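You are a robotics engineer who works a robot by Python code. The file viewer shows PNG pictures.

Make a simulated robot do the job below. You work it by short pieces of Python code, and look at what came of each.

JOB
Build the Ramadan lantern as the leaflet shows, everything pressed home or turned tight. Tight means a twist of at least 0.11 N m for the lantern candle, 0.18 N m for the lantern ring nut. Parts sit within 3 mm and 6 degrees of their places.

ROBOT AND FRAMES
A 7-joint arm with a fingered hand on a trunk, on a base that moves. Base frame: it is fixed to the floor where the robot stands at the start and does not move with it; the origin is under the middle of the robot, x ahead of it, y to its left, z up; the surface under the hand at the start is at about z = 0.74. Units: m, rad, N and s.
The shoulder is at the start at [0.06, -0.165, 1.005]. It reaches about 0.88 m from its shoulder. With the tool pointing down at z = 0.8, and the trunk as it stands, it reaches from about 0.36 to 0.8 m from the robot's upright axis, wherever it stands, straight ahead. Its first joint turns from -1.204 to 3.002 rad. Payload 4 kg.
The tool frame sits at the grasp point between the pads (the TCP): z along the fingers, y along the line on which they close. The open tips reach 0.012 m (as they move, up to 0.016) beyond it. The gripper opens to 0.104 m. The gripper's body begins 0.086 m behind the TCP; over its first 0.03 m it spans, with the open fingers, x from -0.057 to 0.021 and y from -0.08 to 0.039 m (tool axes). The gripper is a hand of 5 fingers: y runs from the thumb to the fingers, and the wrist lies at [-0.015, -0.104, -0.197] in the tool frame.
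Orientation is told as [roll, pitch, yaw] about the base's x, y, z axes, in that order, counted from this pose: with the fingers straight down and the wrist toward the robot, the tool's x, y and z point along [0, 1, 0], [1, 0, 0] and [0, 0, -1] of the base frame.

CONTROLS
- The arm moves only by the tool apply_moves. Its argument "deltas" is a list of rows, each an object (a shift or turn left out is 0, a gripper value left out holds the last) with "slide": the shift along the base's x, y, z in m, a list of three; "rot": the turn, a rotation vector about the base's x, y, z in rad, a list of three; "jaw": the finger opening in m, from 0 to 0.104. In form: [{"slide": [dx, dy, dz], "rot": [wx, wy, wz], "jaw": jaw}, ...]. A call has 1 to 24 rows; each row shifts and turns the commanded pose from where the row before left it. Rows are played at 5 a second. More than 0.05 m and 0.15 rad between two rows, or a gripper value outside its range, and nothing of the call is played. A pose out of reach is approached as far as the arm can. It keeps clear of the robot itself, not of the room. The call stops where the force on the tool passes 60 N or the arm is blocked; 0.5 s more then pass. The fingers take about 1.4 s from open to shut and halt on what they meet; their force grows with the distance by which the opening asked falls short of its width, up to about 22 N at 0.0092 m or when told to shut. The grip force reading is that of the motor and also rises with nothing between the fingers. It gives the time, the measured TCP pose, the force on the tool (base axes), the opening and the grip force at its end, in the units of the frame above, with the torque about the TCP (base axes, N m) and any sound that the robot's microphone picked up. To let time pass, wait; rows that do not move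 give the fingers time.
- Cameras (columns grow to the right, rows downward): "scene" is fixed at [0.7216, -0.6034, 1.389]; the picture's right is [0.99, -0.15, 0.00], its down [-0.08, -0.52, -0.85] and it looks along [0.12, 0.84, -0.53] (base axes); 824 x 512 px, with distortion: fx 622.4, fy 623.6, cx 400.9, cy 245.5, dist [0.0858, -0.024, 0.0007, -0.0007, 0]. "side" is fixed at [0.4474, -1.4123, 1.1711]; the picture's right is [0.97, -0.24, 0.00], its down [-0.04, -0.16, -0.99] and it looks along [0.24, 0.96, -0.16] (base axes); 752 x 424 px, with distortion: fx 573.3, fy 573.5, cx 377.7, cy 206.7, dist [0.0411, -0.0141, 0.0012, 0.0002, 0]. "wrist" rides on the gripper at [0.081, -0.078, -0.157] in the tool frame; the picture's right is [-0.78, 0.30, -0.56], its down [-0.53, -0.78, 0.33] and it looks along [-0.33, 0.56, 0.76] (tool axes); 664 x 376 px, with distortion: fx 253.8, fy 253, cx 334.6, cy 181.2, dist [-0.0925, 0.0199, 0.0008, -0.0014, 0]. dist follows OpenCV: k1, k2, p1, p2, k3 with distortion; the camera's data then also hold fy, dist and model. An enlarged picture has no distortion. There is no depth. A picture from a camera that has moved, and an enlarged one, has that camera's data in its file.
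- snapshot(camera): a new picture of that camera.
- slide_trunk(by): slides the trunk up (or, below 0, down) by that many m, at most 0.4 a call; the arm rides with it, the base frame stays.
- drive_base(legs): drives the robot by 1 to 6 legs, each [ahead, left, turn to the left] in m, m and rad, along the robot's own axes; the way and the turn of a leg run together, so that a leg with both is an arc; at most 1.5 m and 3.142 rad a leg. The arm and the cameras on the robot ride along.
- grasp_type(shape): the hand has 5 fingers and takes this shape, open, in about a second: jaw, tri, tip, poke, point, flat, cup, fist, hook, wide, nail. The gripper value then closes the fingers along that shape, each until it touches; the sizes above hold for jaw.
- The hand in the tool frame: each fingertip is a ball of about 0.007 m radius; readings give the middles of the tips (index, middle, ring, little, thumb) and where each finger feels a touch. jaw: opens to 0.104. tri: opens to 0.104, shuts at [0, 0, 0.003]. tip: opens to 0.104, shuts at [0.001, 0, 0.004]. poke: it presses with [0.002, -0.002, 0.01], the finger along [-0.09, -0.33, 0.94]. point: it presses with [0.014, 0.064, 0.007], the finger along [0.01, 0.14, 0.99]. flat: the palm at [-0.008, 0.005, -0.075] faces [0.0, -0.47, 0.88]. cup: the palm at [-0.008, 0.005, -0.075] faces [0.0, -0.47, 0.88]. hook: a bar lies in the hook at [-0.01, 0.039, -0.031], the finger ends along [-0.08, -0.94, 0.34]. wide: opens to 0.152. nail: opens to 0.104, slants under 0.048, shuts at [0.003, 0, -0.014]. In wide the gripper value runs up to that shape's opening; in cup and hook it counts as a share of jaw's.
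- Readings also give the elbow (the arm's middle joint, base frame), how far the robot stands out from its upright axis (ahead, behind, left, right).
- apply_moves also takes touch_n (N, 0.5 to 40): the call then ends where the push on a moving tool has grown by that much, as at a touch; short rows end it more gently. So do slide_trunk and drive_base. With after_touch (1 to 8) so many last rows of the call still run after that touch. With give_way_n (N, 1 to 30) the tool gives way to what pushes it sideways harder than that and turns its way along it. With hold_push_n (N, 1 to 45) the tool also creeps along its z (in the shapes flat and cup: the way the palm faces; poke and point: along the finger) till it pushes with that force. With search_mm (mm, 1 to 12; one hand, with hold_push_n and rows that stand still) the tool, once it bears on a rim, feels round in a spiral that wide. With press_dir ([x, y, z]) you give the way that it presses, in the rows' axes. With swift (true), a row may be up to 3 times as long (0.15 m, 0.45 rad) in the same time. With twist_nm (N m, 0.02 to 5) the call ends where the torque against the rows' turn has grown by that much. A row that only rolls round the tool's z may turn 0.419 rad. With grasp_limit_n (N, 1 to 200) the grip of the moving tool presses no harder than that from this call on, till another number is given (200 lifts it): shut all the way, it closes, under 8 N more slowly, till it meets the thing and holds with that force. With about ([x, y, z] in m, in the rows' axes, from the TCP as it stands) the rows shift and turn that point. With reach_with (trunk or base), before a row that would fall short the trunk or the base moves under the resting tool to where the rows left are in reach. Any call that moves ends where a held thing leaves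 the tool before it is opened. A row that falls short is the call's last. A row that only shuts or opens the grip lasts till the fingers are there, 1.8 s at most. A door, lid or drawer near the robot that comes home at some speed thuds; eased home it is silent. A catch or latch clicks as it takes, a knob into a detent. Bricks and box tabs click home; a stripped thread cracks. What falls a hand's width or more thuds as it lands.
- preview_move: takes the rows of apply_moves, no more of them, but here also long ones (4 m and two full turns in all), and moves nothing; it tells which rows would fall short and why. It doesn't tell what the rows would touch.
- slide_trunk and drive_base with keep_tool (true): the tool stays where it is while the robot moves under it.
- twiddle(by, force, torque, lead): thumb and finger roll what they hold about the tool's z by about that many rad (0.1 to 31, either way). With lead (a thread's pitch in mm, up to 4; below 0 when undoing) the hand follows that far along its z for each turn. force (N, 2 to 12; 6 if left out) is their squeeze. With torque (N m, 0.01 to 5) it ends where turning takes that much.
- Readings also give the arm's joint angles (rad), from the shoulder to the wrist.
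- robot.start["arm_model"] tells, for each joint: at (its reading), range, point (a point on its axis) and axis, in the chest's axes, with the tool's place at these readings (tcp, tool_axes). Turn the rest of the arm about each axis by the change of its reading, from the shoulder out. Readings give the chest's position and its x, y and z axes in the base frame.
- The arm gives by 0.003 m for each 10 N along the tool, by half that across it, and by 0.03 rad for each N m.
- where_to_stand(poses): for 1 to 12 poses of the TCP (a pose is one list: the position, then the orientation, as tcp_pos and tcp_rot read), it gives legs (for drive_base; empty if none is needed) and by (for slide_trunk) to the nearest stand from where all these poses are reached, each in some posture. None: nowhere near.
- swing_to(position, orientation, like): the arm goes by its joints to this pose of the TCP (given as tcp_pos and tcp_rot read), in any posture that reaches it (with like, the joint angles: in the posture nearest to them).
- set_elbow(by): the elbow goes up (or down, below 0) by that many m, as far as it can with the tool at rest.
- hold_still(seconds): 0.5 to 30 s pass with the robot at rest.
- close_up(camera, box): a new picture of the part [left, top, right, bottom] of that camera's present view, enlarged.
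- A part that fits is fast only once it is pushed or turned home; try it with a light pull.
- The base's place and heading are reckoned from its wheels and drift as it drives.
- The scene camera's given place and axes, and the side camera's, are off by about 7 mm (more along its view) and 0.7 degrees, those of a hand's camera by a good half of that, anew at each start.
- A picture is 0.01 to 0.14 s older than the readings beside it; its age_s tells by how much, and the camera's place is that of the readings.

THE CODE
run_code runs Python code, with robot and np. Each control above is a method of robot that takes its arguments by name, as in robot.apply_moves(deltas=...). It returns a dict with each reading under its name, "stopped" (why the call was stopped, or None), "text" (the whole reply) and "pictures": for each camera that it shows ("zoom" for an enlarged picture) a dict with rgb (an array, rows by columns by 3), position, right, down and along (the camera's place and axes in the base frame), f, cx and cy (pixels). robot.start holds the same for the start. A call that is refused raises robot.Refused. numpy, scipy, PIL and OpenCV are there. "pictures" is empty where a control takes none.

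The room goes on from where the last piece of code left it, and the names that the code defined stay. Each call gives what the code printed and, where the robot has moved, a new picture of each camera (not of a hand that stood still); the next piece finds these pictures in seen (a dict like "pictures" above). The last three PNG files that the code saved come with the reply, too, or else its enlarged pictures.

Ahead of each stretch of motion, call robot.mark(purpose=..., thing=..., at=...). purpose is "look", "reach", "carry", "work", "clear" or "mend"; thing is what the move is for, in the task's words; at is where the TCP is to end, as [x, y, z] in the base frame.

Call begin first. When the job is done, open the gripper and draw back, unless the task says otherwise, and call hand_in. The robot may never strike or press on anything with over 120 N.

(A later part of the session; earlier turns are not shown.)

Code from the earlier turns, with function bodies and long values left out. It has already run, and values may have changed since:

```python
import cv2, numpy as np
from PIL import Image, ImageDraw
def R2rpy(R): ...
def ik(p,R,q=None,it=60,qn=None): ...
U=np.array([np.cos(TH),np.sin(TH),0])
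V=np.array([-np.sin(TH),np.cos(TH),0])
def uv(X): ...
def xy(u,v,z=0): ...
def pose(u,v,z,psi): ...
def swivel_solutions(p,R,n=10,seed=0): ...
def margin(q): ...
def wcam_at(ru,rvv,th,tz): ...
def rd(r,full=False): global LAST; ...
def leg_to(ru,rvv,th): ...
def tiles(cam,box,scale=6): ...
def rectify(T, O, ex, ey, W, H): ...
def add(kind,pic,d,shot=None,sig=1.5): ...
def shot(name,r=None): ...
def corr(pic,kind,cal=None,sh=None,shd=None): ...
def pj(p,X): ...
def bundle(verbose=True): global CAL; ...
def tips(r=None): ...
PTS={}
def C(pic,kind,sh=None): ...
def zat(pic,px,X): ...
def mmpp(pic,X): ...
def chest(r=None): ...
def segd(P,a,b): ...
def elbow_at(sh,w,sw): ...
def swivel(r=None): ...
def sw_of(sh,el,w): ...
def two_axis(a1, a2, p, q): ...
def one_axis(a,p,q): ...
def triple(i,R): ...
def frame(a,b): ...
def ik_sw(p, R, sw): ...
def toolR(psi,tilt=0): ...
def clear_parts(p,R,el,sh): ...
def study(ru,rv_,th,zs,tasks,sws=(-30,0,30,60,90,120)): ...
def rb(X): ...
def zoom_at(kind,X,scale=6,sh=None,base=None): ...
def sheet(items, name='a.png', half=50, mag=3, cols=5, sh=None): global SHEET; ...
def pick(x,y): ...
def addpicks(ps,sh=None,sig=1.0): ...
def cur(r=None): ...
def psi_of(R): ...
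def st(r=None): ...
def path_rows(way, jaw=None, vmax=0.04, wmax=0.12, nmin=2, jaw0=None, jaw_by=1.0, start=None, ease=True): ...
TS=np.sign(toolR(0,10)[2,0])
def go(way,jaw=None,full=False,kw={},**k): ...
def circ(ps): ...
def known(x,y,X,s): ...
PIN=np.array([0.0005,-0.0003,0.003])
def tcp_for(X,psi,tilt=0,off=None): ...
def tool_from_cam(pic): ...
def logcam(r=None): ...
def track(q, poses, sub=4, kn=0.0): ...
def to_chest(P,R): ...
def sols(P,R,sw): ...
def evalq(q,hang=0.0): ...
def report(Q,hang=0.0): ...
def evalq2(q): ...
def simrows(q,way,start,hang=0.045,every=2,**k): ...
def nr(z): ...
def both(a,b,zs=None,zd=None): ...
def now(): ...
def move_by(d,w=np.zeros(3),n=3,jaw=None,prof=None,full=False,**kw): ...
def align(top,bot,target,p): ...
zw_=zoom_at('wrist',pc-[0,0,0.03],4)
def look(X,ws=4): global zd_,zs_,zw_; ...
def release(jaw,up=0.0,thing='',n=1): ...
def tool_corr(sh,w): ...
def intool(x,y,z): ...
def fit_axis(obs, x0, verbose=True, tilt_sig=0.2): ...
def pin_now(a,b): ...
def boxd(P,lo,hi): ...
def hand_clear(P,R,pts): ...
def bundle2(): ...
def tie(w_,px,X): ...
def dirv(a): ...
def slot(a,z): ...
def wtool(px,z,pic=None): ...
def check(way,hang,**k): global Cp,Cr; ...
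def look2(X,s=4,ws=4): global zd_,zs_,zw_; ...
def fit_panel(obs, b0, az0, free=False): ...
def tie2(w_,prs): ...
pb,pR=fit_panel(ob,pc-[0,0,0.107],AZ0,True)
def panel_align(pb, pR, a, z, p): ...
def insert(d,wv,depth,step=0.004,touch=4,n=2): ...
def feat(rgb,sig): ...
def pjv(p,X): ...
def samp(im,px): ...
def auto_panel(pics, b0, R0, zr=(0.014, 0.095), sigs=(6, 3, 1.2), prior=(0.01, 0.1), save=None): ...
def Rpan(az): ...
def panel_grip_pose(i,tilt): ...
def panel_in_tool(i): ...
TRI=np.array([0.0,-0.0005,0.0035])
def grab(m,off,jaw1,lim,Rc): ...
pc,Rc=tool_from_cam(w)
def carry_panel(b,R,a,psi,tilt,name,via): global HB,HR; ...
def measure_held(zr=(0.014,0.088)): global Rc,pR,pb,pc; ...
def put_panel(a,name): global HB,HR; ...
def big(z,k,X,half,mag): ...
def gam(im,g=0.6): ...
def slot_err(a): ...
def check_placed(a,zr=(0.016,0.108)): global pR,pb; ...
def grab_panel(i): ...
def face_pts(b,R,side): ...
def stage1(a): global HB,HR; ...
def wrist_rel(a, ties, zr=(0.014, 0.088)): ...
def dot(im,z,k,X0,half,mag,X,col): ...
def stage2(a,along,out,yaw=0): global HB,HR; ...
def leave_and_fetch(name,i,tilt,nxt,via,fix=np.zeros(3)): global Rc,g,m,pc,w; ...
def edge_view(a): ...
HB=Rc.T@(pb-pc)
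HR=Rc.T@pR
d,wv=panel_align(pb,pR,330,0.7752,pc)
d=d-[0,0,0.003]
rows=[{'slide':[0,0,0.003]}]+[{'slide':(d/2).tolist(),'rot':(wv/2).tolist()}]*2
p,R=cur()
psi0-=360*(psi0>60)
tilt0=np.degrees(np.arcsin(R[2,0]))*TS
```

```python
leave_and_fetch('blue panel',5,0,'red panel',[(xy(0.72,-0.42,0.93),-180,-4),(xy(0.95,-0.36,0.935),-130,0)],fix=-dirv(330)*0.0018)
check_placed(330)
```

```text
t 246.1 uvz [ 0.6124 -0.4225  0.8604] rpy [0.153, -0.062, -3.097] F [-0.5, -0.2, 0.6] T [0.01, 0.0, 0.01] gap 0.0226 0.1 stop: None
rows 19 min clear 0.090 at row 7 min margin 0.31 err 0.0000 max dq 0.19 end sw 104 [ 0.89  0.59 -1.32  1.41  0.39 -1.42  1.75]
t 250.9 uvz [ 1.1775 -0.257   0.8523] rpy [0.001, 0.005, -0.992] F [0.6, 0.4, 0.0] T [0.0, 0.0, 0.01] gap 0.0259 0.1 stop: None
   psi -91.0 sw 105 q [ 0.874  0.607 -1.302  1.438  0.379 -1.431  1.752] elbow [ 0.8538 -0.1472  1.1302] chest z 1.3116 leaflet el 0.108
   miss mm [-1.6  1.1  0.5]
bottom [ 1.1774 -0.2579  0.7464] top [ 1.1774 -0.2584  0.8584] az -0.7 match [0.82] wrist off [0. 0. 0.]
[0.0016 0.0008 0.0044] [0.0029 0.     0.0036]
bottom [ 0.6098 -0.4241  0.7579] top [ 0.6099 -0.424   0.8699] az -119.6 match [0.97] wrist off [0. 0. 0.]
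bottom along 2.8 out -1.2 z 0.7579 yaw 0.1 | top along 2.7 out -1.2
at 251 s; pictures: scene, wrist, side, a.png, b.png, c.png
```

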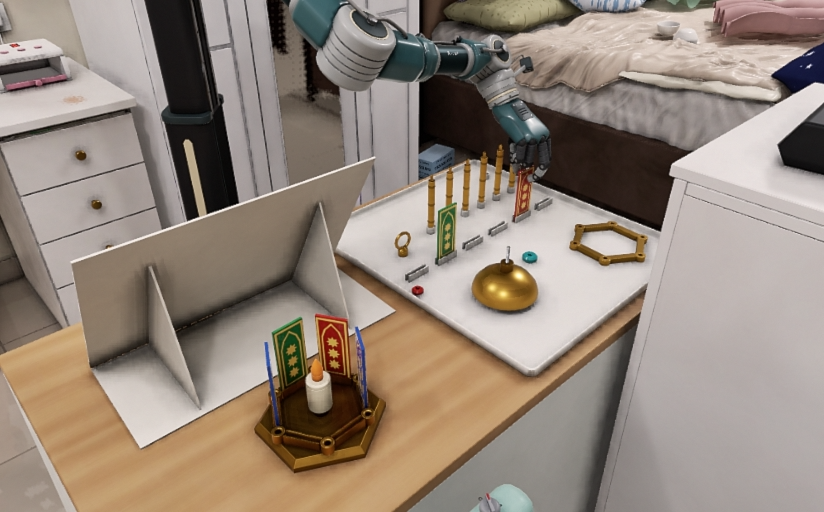

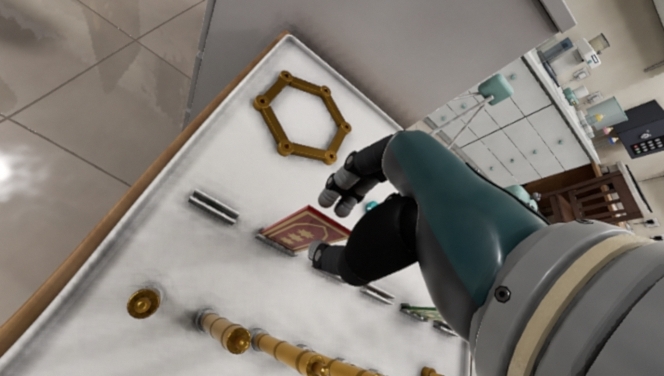

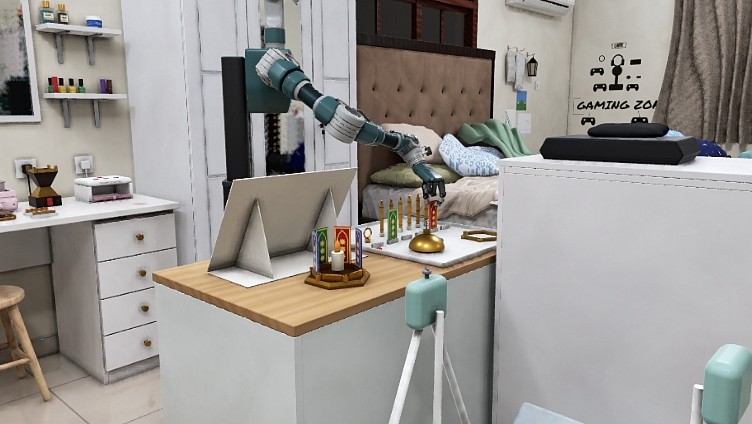

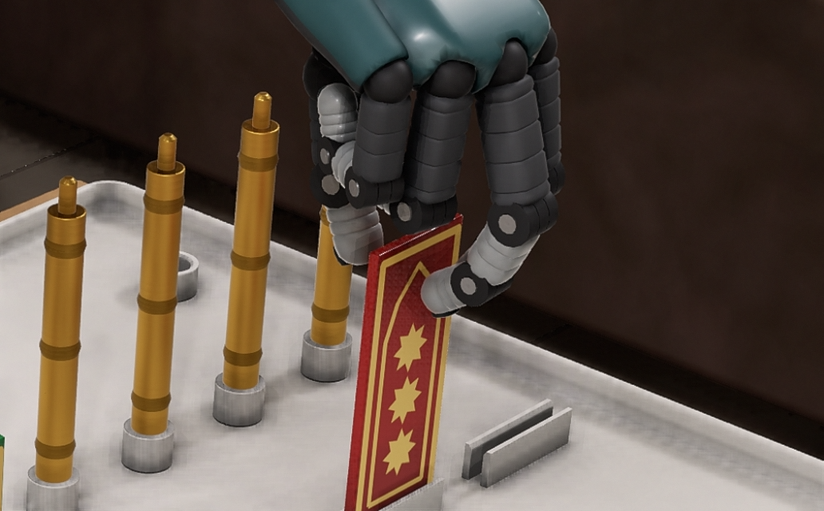

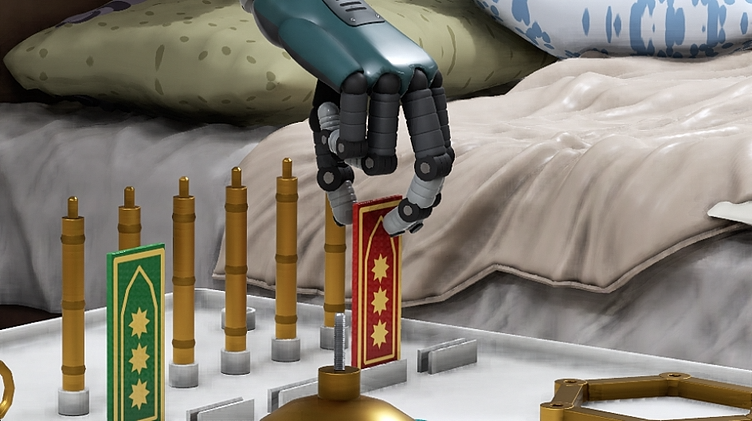

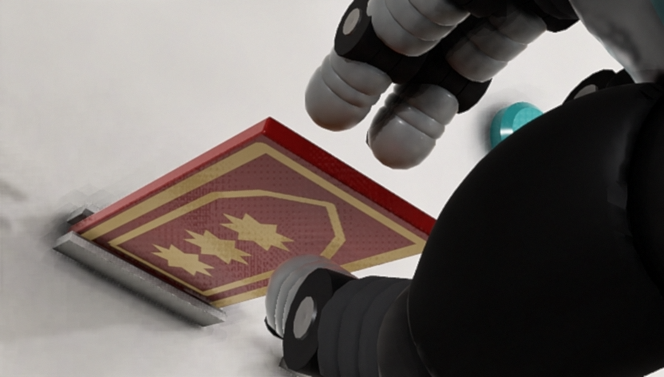

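```python
robot.mark(purpose='reach',thing='red panel',at=cur()[0].tolist())
b,R=grab_panel(5)
carry_panel(b,R,210,-150,0,'red panel',via=lambda t:[(xy(1.10,-0.31,0.95),-98),(xy(0.93,-0.36,0.975),-118),(xy(0.74,-0.45,0.96),-138),(xy(0.60,-0.487,0.93),-148),(t+uvd(0.008,-0.025,0.008) if 'uvd' in globals() else t+0.008*U-0.025*V+[0,0,0.008],-150)])
measure_held();slot_err(210)
```

```text
t 253.0 uvz [ 1.1786 -0.2586  0.8498] rpy [0.001, 0.005, -0.992] F [0.2, -0.4, 0.7] T [-0.01, 0.01, -0.01] gap 0.0022 12.1 stop: None
[0.0091, 0.0049, 0.0043] [-0.008, 0.0048, 0.003] [0.0003, -0.009, 0.0015] [[0.0091, 0.001, 0.0038], [-0.0087, -0.0001, 0.0024], None, None, [-0.0001, -0.0033, 0.0024]]
bottom [ 1.1778 -0.2567  0.7478] top [ 1.179  -0.2564  0.8598] az -2.2 match [0.99, 0.99] wrist off [0. 0. 0.]
rows 21 min clear 0.087 at row 20 min margin 0.41 err 0.0000 max dq 0.14 end sw 44 [ 0.41  1.56 -1.28  1.07  1.17 -0.77  1.81]
t 257.8 uvz [ 0.5113 -0.4254  0.8922] rpy [-0.005, -0.004, -2.02] F [-0.7, -0.6, 0.3] T [0.0, -0.01, -0.01] gap 0.001 12.3 stop: None
   psi -149.9 sw 45 q [ 0.307  1.576 -1.175  1.094  1.152 -0.778  1.829] elbow [ 0.5876 -0.1112  1.2995] chest z 1.3145 leaflet wrist 0.09
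   miss mm [-1.5 -0.5  3.7]
[[0.0093, 0.0, 0.0029], [-0.0081, 0.0005, 0.0031], None, None, [0.0011, -0.0043, 0.0032]]
bottom [ 0.5154 -0.4227  0.7871] top [ 0.5113 -0.4259  0.899 ] az -60.4 match [0.96, 0.99, 0.87] wrist off [-0.3  0.1  0.3]
predicted [ 0.5098 -0.4235  0.7893]
bottom along -1.1 out -1.9 z 0.7871 yaw -0.7 | top along -1.8 out 3.3
at 258 s; pictures: scene, wrist, side, a.png, b.png, c.png
```

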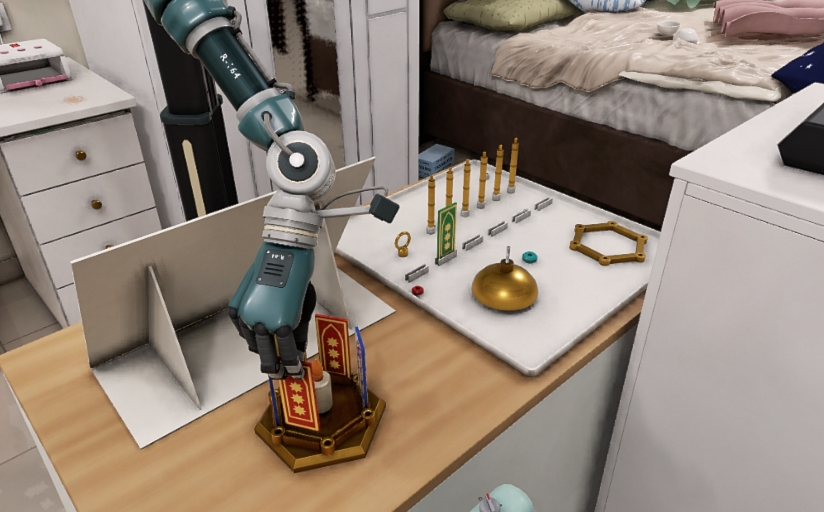

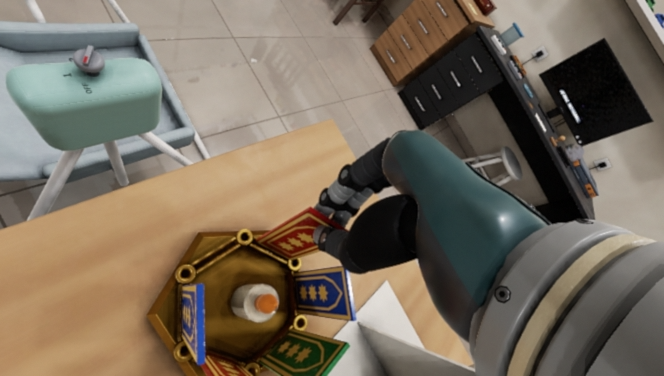

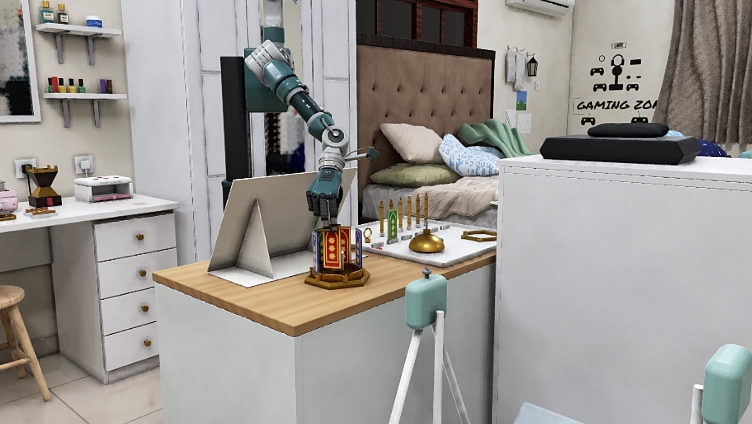

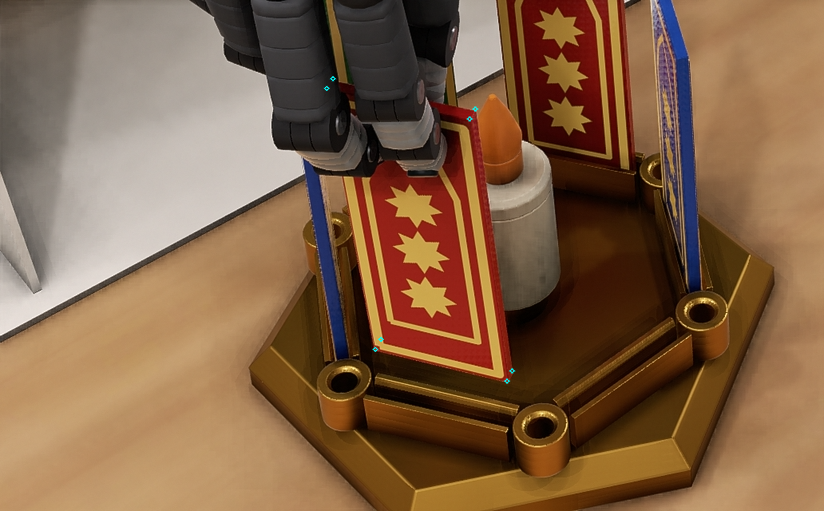

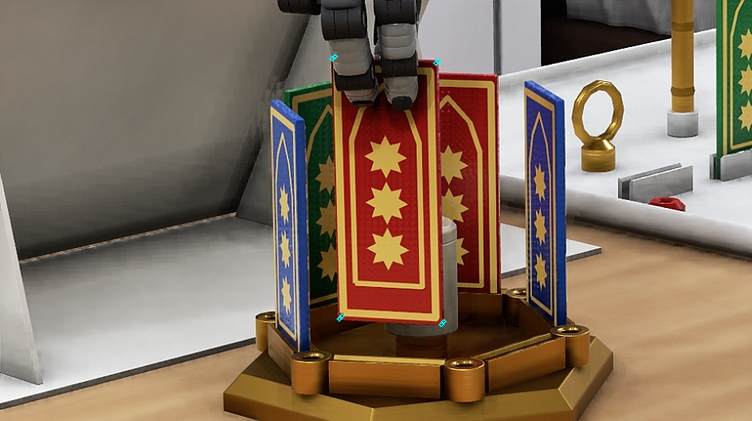

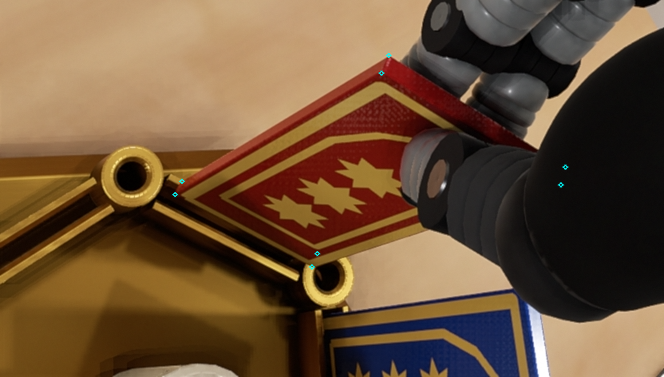

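```python
stage1(210)
```

```text
[ 0.0016  0.003  -0.0124] [-2.557   0.7955  0.738 ]
t 259.1 uvz [ 0.5141 -0.422   0.8776] rpy [0.007, -0.048, -2.006] F [-0.1, 0.1, -0.7] T [-0.04, 0.0, 0.0] gap 0.001 11.9 stop: None
bottom [ 0.5149 -0.4225  0.7734] top [ 0.5146 -0.4223  0.8854] az -60.3 match [0.97, 0.99, 0.86] wrist off [-0.4 -0.3  1.1]
predicted [ 0.5148 -0.423   0.7741]
bottom along -0.7 out -1.6 z 0.7734 yaw -0.6 | top along -0.4 out -1.5
at 259 s; pictures: scene, wrist, side, a.png, b.png, c.png
```

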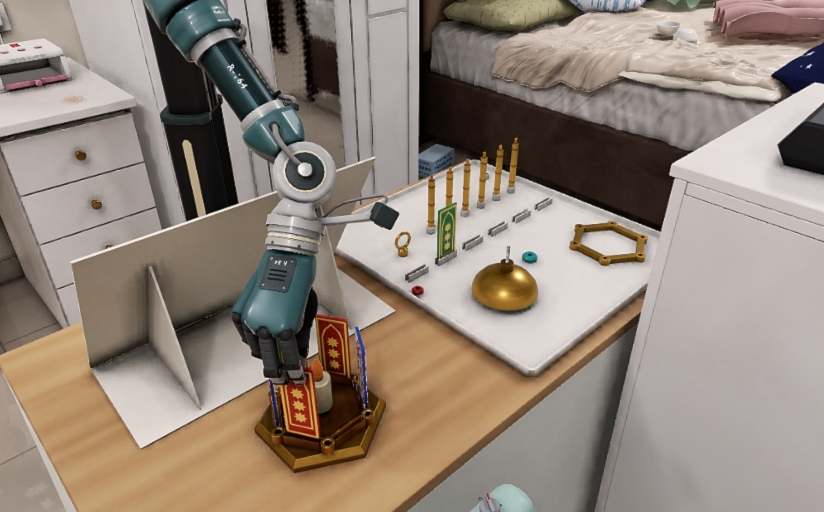

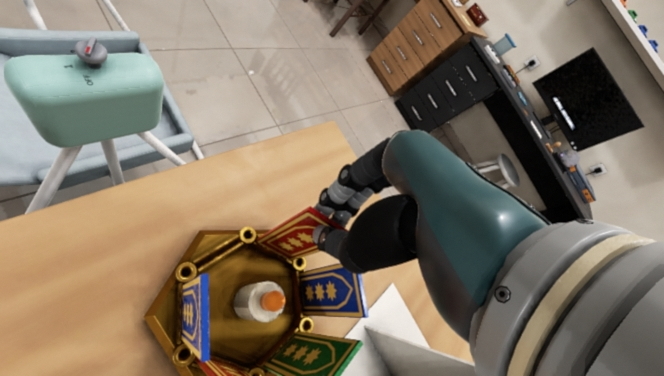

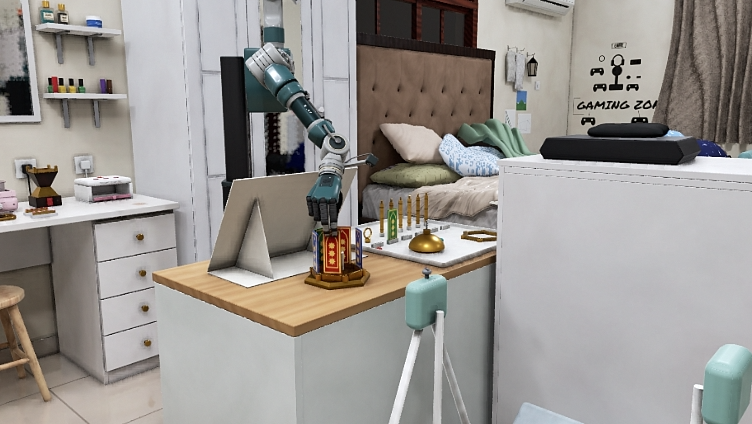

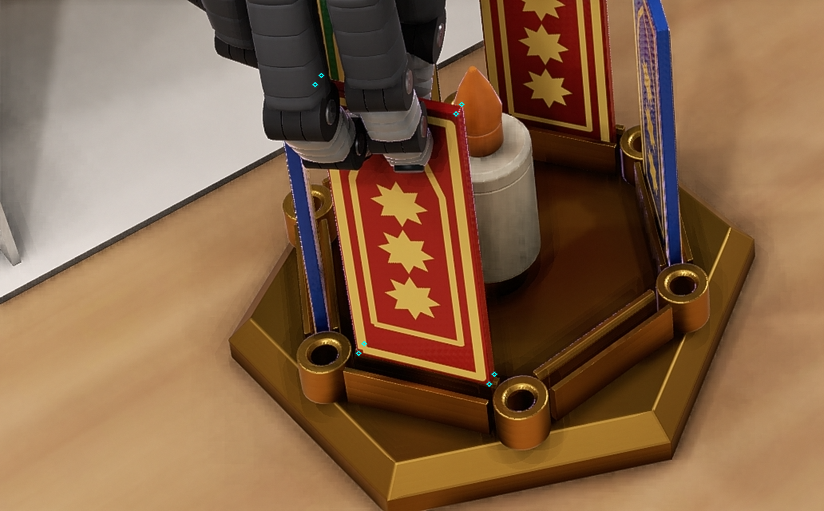

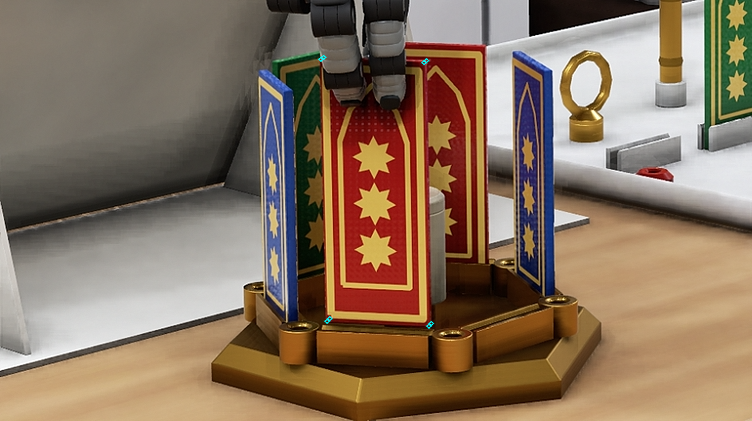

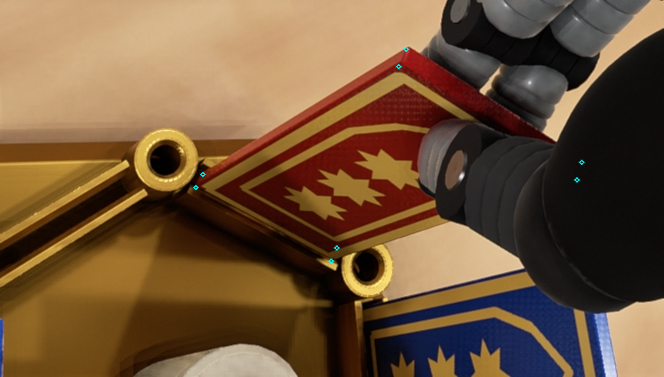

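```python
print(pjv(C(zw_,'wrist'),np.array([PTS['K4'],PTS['K3']])))
wrist_rel(210,[((166,159),PTS['K4']),((367,266),PTS['K3'])])
zz=zoom_at('wrist',slot(210,0.771),6);Image.fromarray(gam(zz['rgb'])).resize((1328,752),Image.LANCZOS).save('c.png')
z6=zoom_at('scene',slot(210,0.771),6);Image.fromarray(gam(big(z6,'scene',slot(210,0.771),160,3))).save('b.png')
```

```text
[[164.6139 159.9376]
 [365.7316 266.8364]]
tie mm [ 0.4 -0.  -0.2]
bottom [ 0.5148 -0.4228  0.774 ] top [ 0.5145 -0.4226  0.886 ] az -60.5 match [0.86] wrist off [0. 0. 0.]
by hand camera: along -0.8 out -1.1
at 259 s; pictures: c.png, b.png
```

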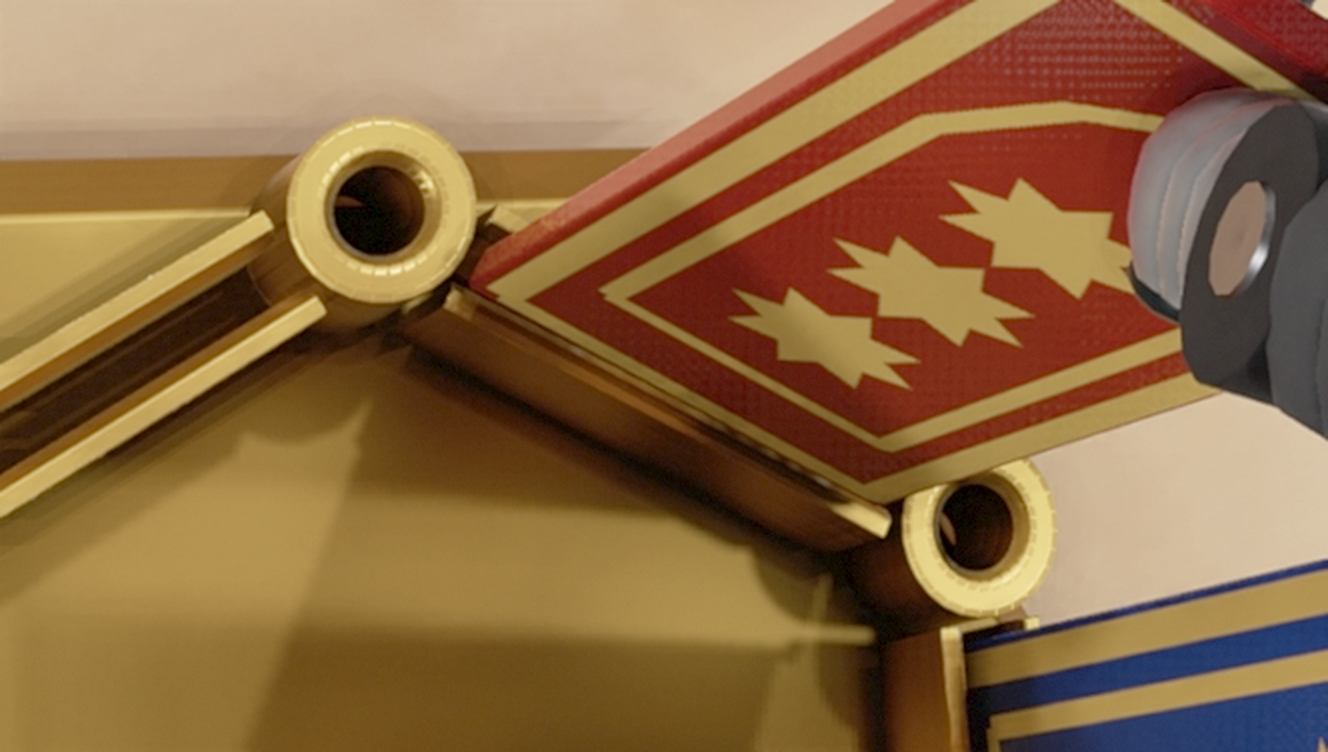

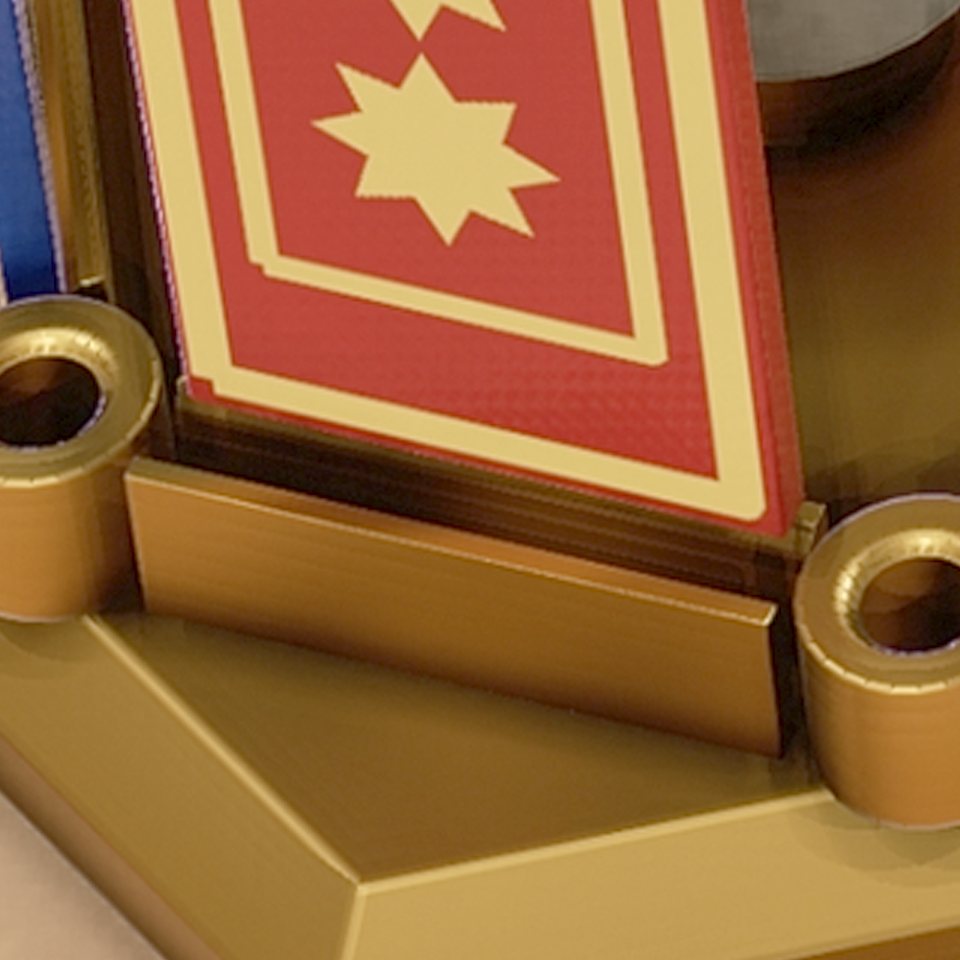

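```python
def stage2(a,along,out,yaw=0,n=2):
    global HB,HR
    HB=Rc.T@(pb-pc);HR=Rc.T@pR
    d=-dirv(a-90)*along/1e3-dirv(a)*out/1e3
    r=insert(d,np.array([0,0,np.radians(-yaw)]),pb[2]-0.7575+0.006,step=0.003,touch=5,n=n);measure_held((0.016,0.088));slot_err(a)
stage2(210,-0.75,-1.3)
```

```text
t 261.7 uvz [ 0.5136 -0.4239  0.8616] rpy [0.007, -0.048, -2.006] F [-0.5, -0.6, 1.0] T [-0.02, -0.02, -0.01] gap 0.0013 12.2 stop: stopped in row 10: the force on the tool changed by as much as was asked; the commanded pose now lies on the row's line, as far along as the tool got
[]
bottom [ 0.5136 -0.4234  0.757 ] top [ 0.5137 -0.4234  0.869 ] az -60.6 match [0.96, 0.99, 0.83] wrist off [0.5 0.4 0.1]
predicted [ 0.5149 -0.4229  0.756 ]
bottom along -0.8 out -0.0 z 0.7570 yaw -0.9 | top along -0.9 out -0.1
at 262 s; pictures: scene, wrist, side, a.png, b.png, c.png
```

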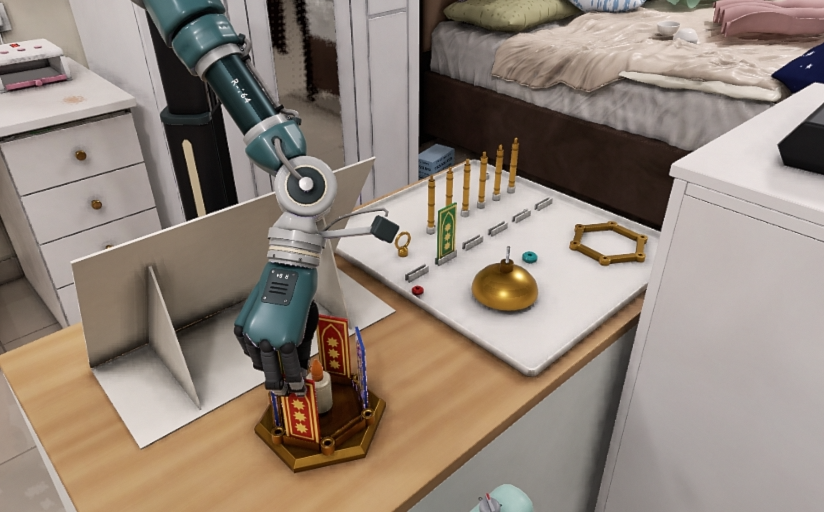

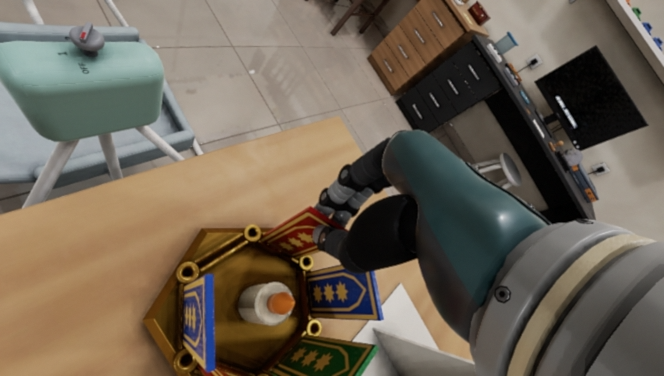

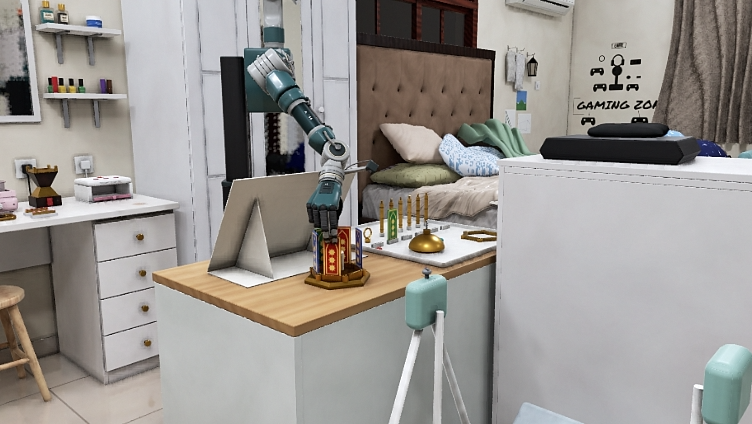

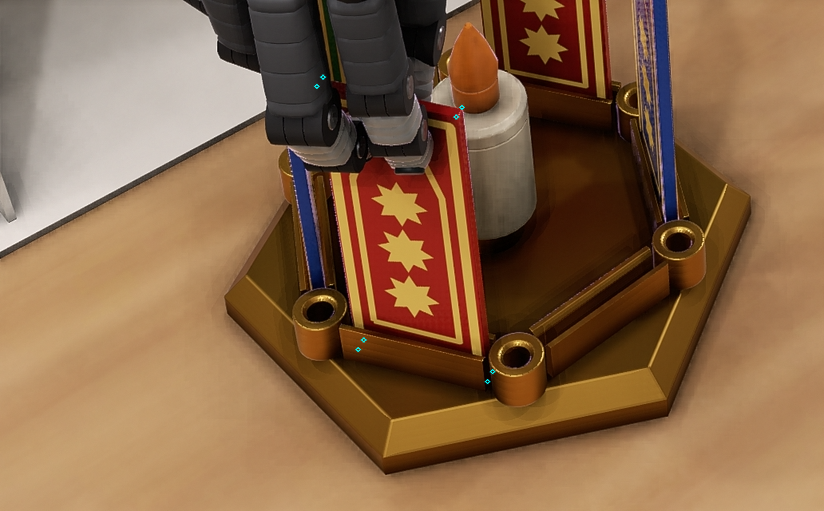

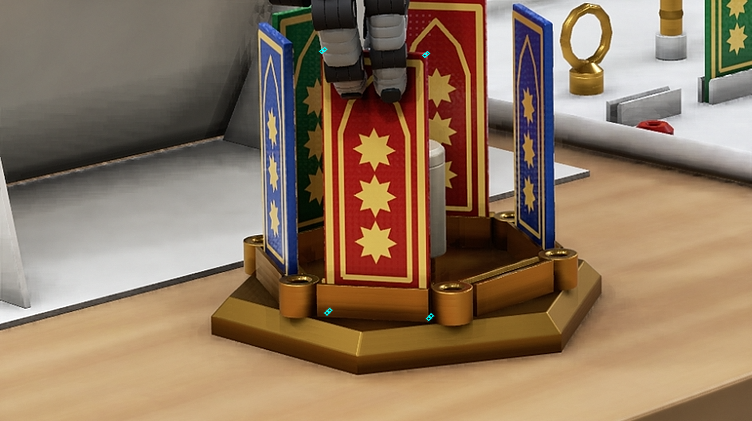

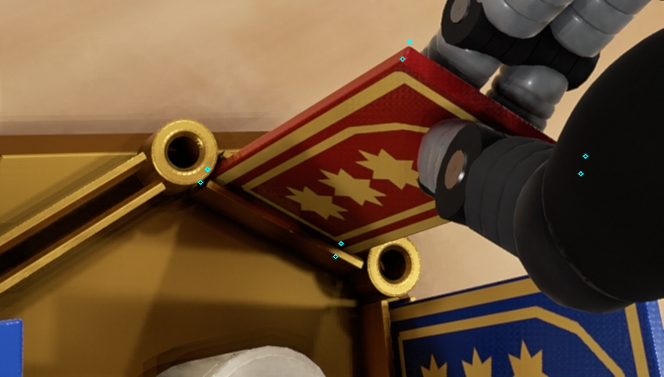

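```python
p,R=cur();psi0=psi_of(R);psi0-=360*(psi0>60);tilt0=np.degrees(np.arcsin(R[2,0]))*TS;print(psi0,tilt0,uv(p))
for tilt in(0,6,12):
    g=panel_grip_pose(2,tilt)
    via=[(xy(0.62,-0.425,0.925),-140,tilt),(xy(0.82,-0.36,0.925),-112,tilt)]
    way=[(p+[0,0,0.032],psi0,tilt0)]+via+[(g+[0,0,0.04],-91,tilt),(g,-91,tilt)]
    print('tilt',tilt);c,Q=check(way,0.01,vmax=0.045,wmax=0.14)
    t=tcp_for(slot(270,0.786+0.101),-90,tilt,TRI)
    way2=way+[(g+[0,0,0.03],-91,tilt),(xy(0.86,-0.32,0.925),-91,tilt),(xy(0.72,-0.45,0.925),-91,tilt),(xy(0.61,-0.482,0.91),-90,tilt),(t+[0,0,0.01],-90,tilt),(t-[0,0,0.03],-90,tilt)]
    c,Q=check(way2,0.01,vmax=0.045,wmax=0.14)
```

```text
-149.13533370324313 -0.4006085045969284 [ 0.5136 -0.4239  0.8616]
tilt 0
rows 15 min clear 0.014 at row 8 min margin 0.50 err 0.0000 max dq 0.12 end sw 88 [ 0.45  1.16 -1.09  1.91  0.29 -1.28  1.82]
rows 27 min clear 0.015 at row 16 min margin 0.19 err 0.0000 max dq 0.49 end sw 36 [ 0.28  1.51 -1.29  0.94  2.67 -0.14 -0.47]
tilt 6
rows 15 min clear 0.024 at row 8 min margin 0.53 err 0.0000 max dq 0.14 end sw 91 [ 0.5   1.1  -1.11  1.88  0.32 -1.39  1.74]
rows 27 min clear 0.020 at row 17 min margin 0.52 err 0.0000 max dq 0.22 end sw 39 [ 0.28  1.52 -1.25  1.    1.56 -0.15  0.56]
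tilt 12
rows 15 min clear 0.034 at row 8 min margin 0.42 err 0.0000 max dq 0.19 end sw 94 [ 0.55  1.05 -1.14  1.85  0.33 -1.5   1.66]
rows 27 min clear 0.023 at row 17 min margin 0.40 err 0.0000 max dq 0.20 end sw 41 [ 0.33  1.52 -1.26  1.05  1.03 -0.26  1.01]
at 262 s; pictures: none, as the robot has not moved
```

```python
tilt=14
g=panel_grip_pose(2,tilt)
via=[(xy(0.62,-0.435,0.925),-142,5),(xy(0.81,-0.41,0.935),-118,tilt),(xy(0.93,-0.33,0.92),-98,tilt)]
way=[(p+[0,0,0.032],psi0,tilt0)]+via+[(g+[0,0,0.04],-91,tilt),(g,-91,tilt)]
c,Q=check(way,0.01,vmax=0.045,wmax=0.14)
t=tcp_for(slot(270,0.786+0.101),-90,tilt,TRI)
cv=[(xy(0.94,-0.30,0.935),-94),(xy(0.85,-0.40,0.95),-98),(xy(0.71,-0.475,0.93),-96),(xy(0.61,-0.482,0.91),-91)]
way2=way+[(g+[0,0,0.03],-91,tilt)]+[(x,ps,tilt) for x,ps in cv]+[(t+[0,0,0.01],-90,tilt),(t-[0,0,0.03],-90,tilt)]
c2,Q=check(way2,0.01,vmax=0.045,wmax=0.14)
if min(c,c2)>0.035:
    leave_and_fetch('red panel',2,tilt,'green panel',via);check_placed(210)
```

```text
rows 15 min clear 0.075 at row 0 min margin 0.39 err 0.0000 max dq 0.14 end sw 94 [ 0.57  1.03 -1.15  1.83  0.34 -1.54  1.64]
rows 29 min clear 0.060 at row 28 min margin 0.37 err 0.0000 max dq 0.16 end sw 42 [ 0.33  1.52 -1.25  1.07  0.94 -0.3   1.07]
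t 264.2 uvz [ 0.5152 -0.4222  0.8601] rpy [0.007, -0.048, -2.006] F [0.1, 0.1, 0.6] T [0.0, 0.01, 0.02] gap 0.0241 0.0 stop: None
rows 15 min clear 0.072 at row 0 min margin 0.39 err 0.0000 max dq 0.14 end sw 94 [ 0.57  1.03 -1.15  1.83  0.34 -1.54  1.65]
t 268.3 uvz [ 0.9577 -0.2576  0.8515] rpy [-0.249, 0.003, -0.993] F [-0.1, -0.6, 0.0] T [-0.01, -0.05, 0.01] gap 0.0274 0.0 stop: None
   psi -91.1 sw 94 q [ 0.553  1.037 -1.131  1.836  0.335 -1.536  1.637] elbow [ 0.6923 -0.1395  1.1598] chest z 1.3145 leaflet fore 0.107
   miss mm [ 0.2 -3.   0.1]
bottom [ 0.9565 -0.2543  0.7454] top [ 0.9564 -0.2545  0.8574] az -0.9 match [0.87] wrist off [0. 0. 0.]
[ 0.0008 -0.0034  0.0048] [ 0.0006 -0.0039  0.0032]
bottom [ 0.5134 -0.4234  0.7572] top [ 0.5133 -0.4237  0.8692] az 119.7 match [1.0, 0.99] wrist off [0. 0. 0.]
bottom along -0.8 out 0.1 z 0.7572 yaw -0.6 | top along -0.9 out 0.4
at 268 s; pictures: scene, wrist, side, a.png, b.png, c.png
```

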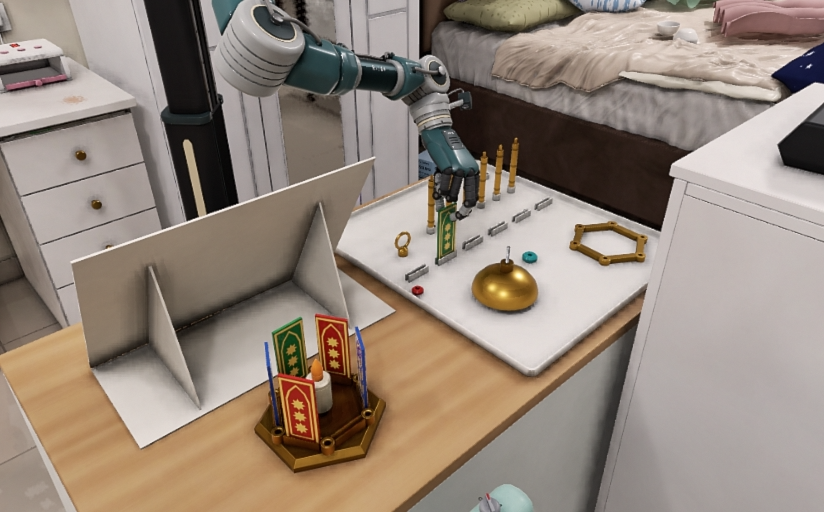

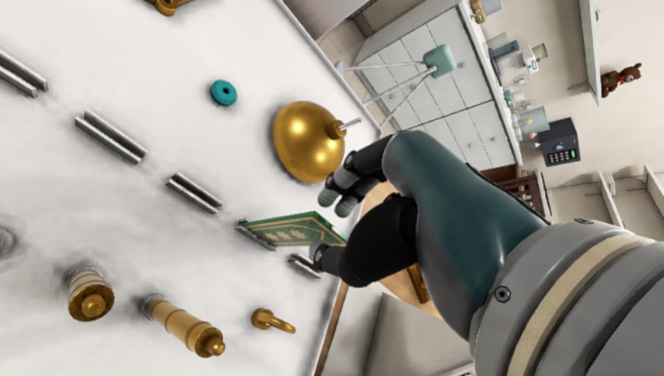

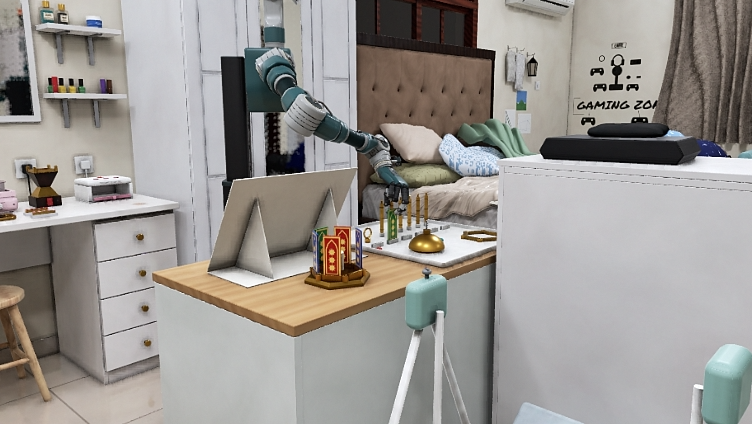

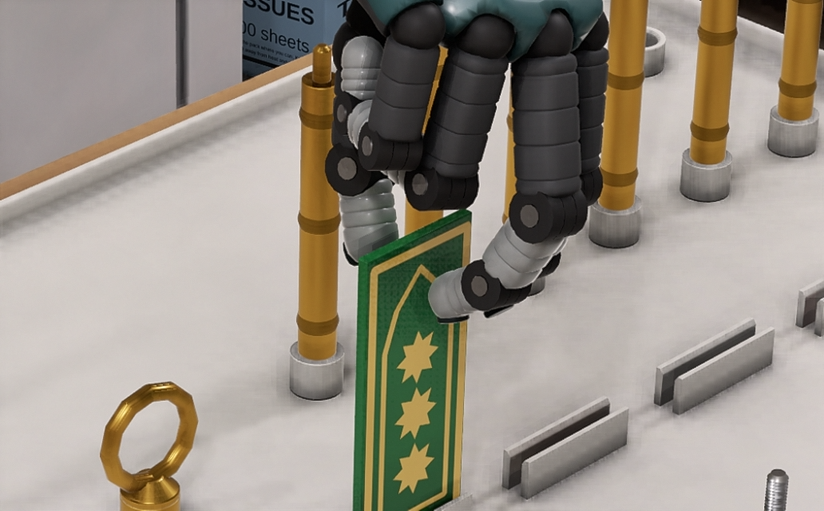

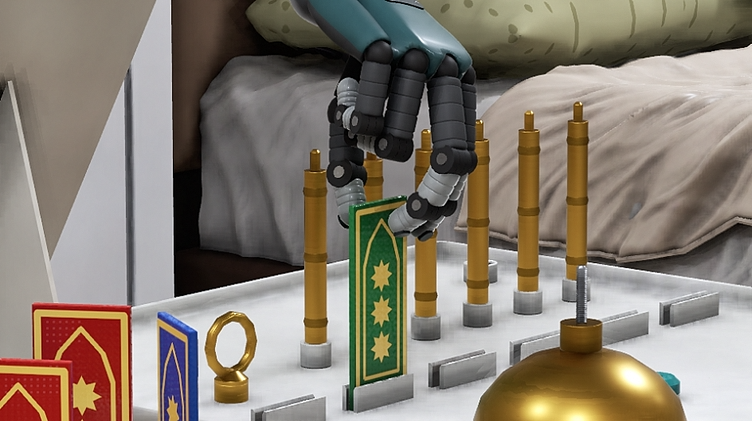

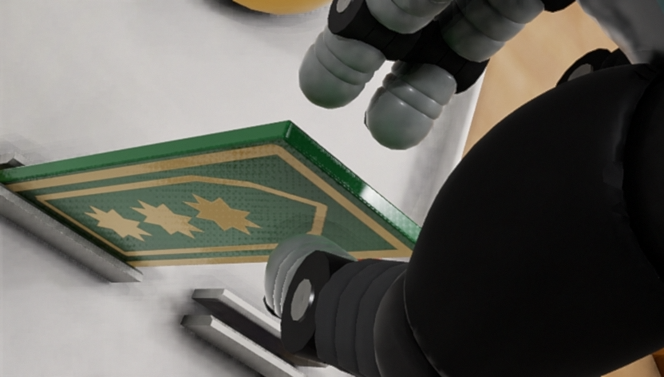

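```python
ST={}
for k,X in dict(teal=xy(1.07,-0.36,0.75),dome=xy(0.951,-0.394,0.80),nut=PTS['nut'],P1=PTS['P1'],P2=PTS['P2']).items():
    ST[k]=zoom_at('wrist',X,6 if k!='dome' else 3)
robot.mark(purpose='reach',thing='green panel',at=cur()[0].tolist())
b,R=grab_panel(2)
carry_panel(b,R,270,-90,14,'green panel',via=lambda t:cv+[(t+0.008*U-0.014*V+[0,0,0.007],-90)])
measure_held();slot_err(270)
```

```text
t 270.4 uvz [ 0.9556 -0.2544  0.8506] rpy [-0.249, 0.003, -0.993] F [0.3, 0.1, 0.0] T [0.01, 0.01, -0.02] gap 0.0006 11.9 stop: None
[0.0084, 0.0051, 0.0043] [-0.0092, 0.0049, 0.004] [-0.0009, -0.0089, 0.0019] [[0.0093, -0.0002, 0.0041], [-0.0088, 0.0005, 0.0034], None, None, [-0.0005, -0.004, 0.0021]]
bottom [ 0.9557 -0.2527  0.7475] top [ 0.9568 -0.2526  0.8595] az -1.0 match [0.99, 0.99] wrist off [0. 0. 0.]
rows 15 min clear 0.078 at row 14 min margin 0.40 err 0.0000 max dq 0.15 end sw 43 [ 0.31  1.58 -1.21  1.11  1.04 -0.31  0.97]
t 274.5 uvz [ 0.5622 -0.4514  0.8867] rpy [-0.239, -0.004, -0.967] F [-0.4, 0.4, -0.5] T [-0.01, 0.0, -0.01] gap 0.0011 11.7 stop: None
   psi -89.6 sw 40 q [ 0.234  1.602 -1.159  1.152  0.962 -0.297  1.077] elbow [ 0.5834 -0.1138  1.3086] chest z 1.3137 leaflet wrist 0.073
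   miss mm [-0.8  3.  -2.1]
[[0.0079, -0.0002, 0.0042], [-0.009, 0.0012, 0.0031], None, None, [0.0, -0.0043, 0.0031]]
bottom [ 0.5601 -0.4447  0.7837] top [ 0.5603 -0.451   0.8955] az 0.9 match [0.93, 0.98, 0.89] wrist off [ 1.2 -0.2 -0.9]
predicted [ 0.563  -0.4484  0.7842]
bottom along 2.7 out -6.4 z 0.7837 yaw 0.6 | top along 2.6 out -0.1
at 275 s; pictures: scene, wrist, side, a.png, b.png, c.png
```

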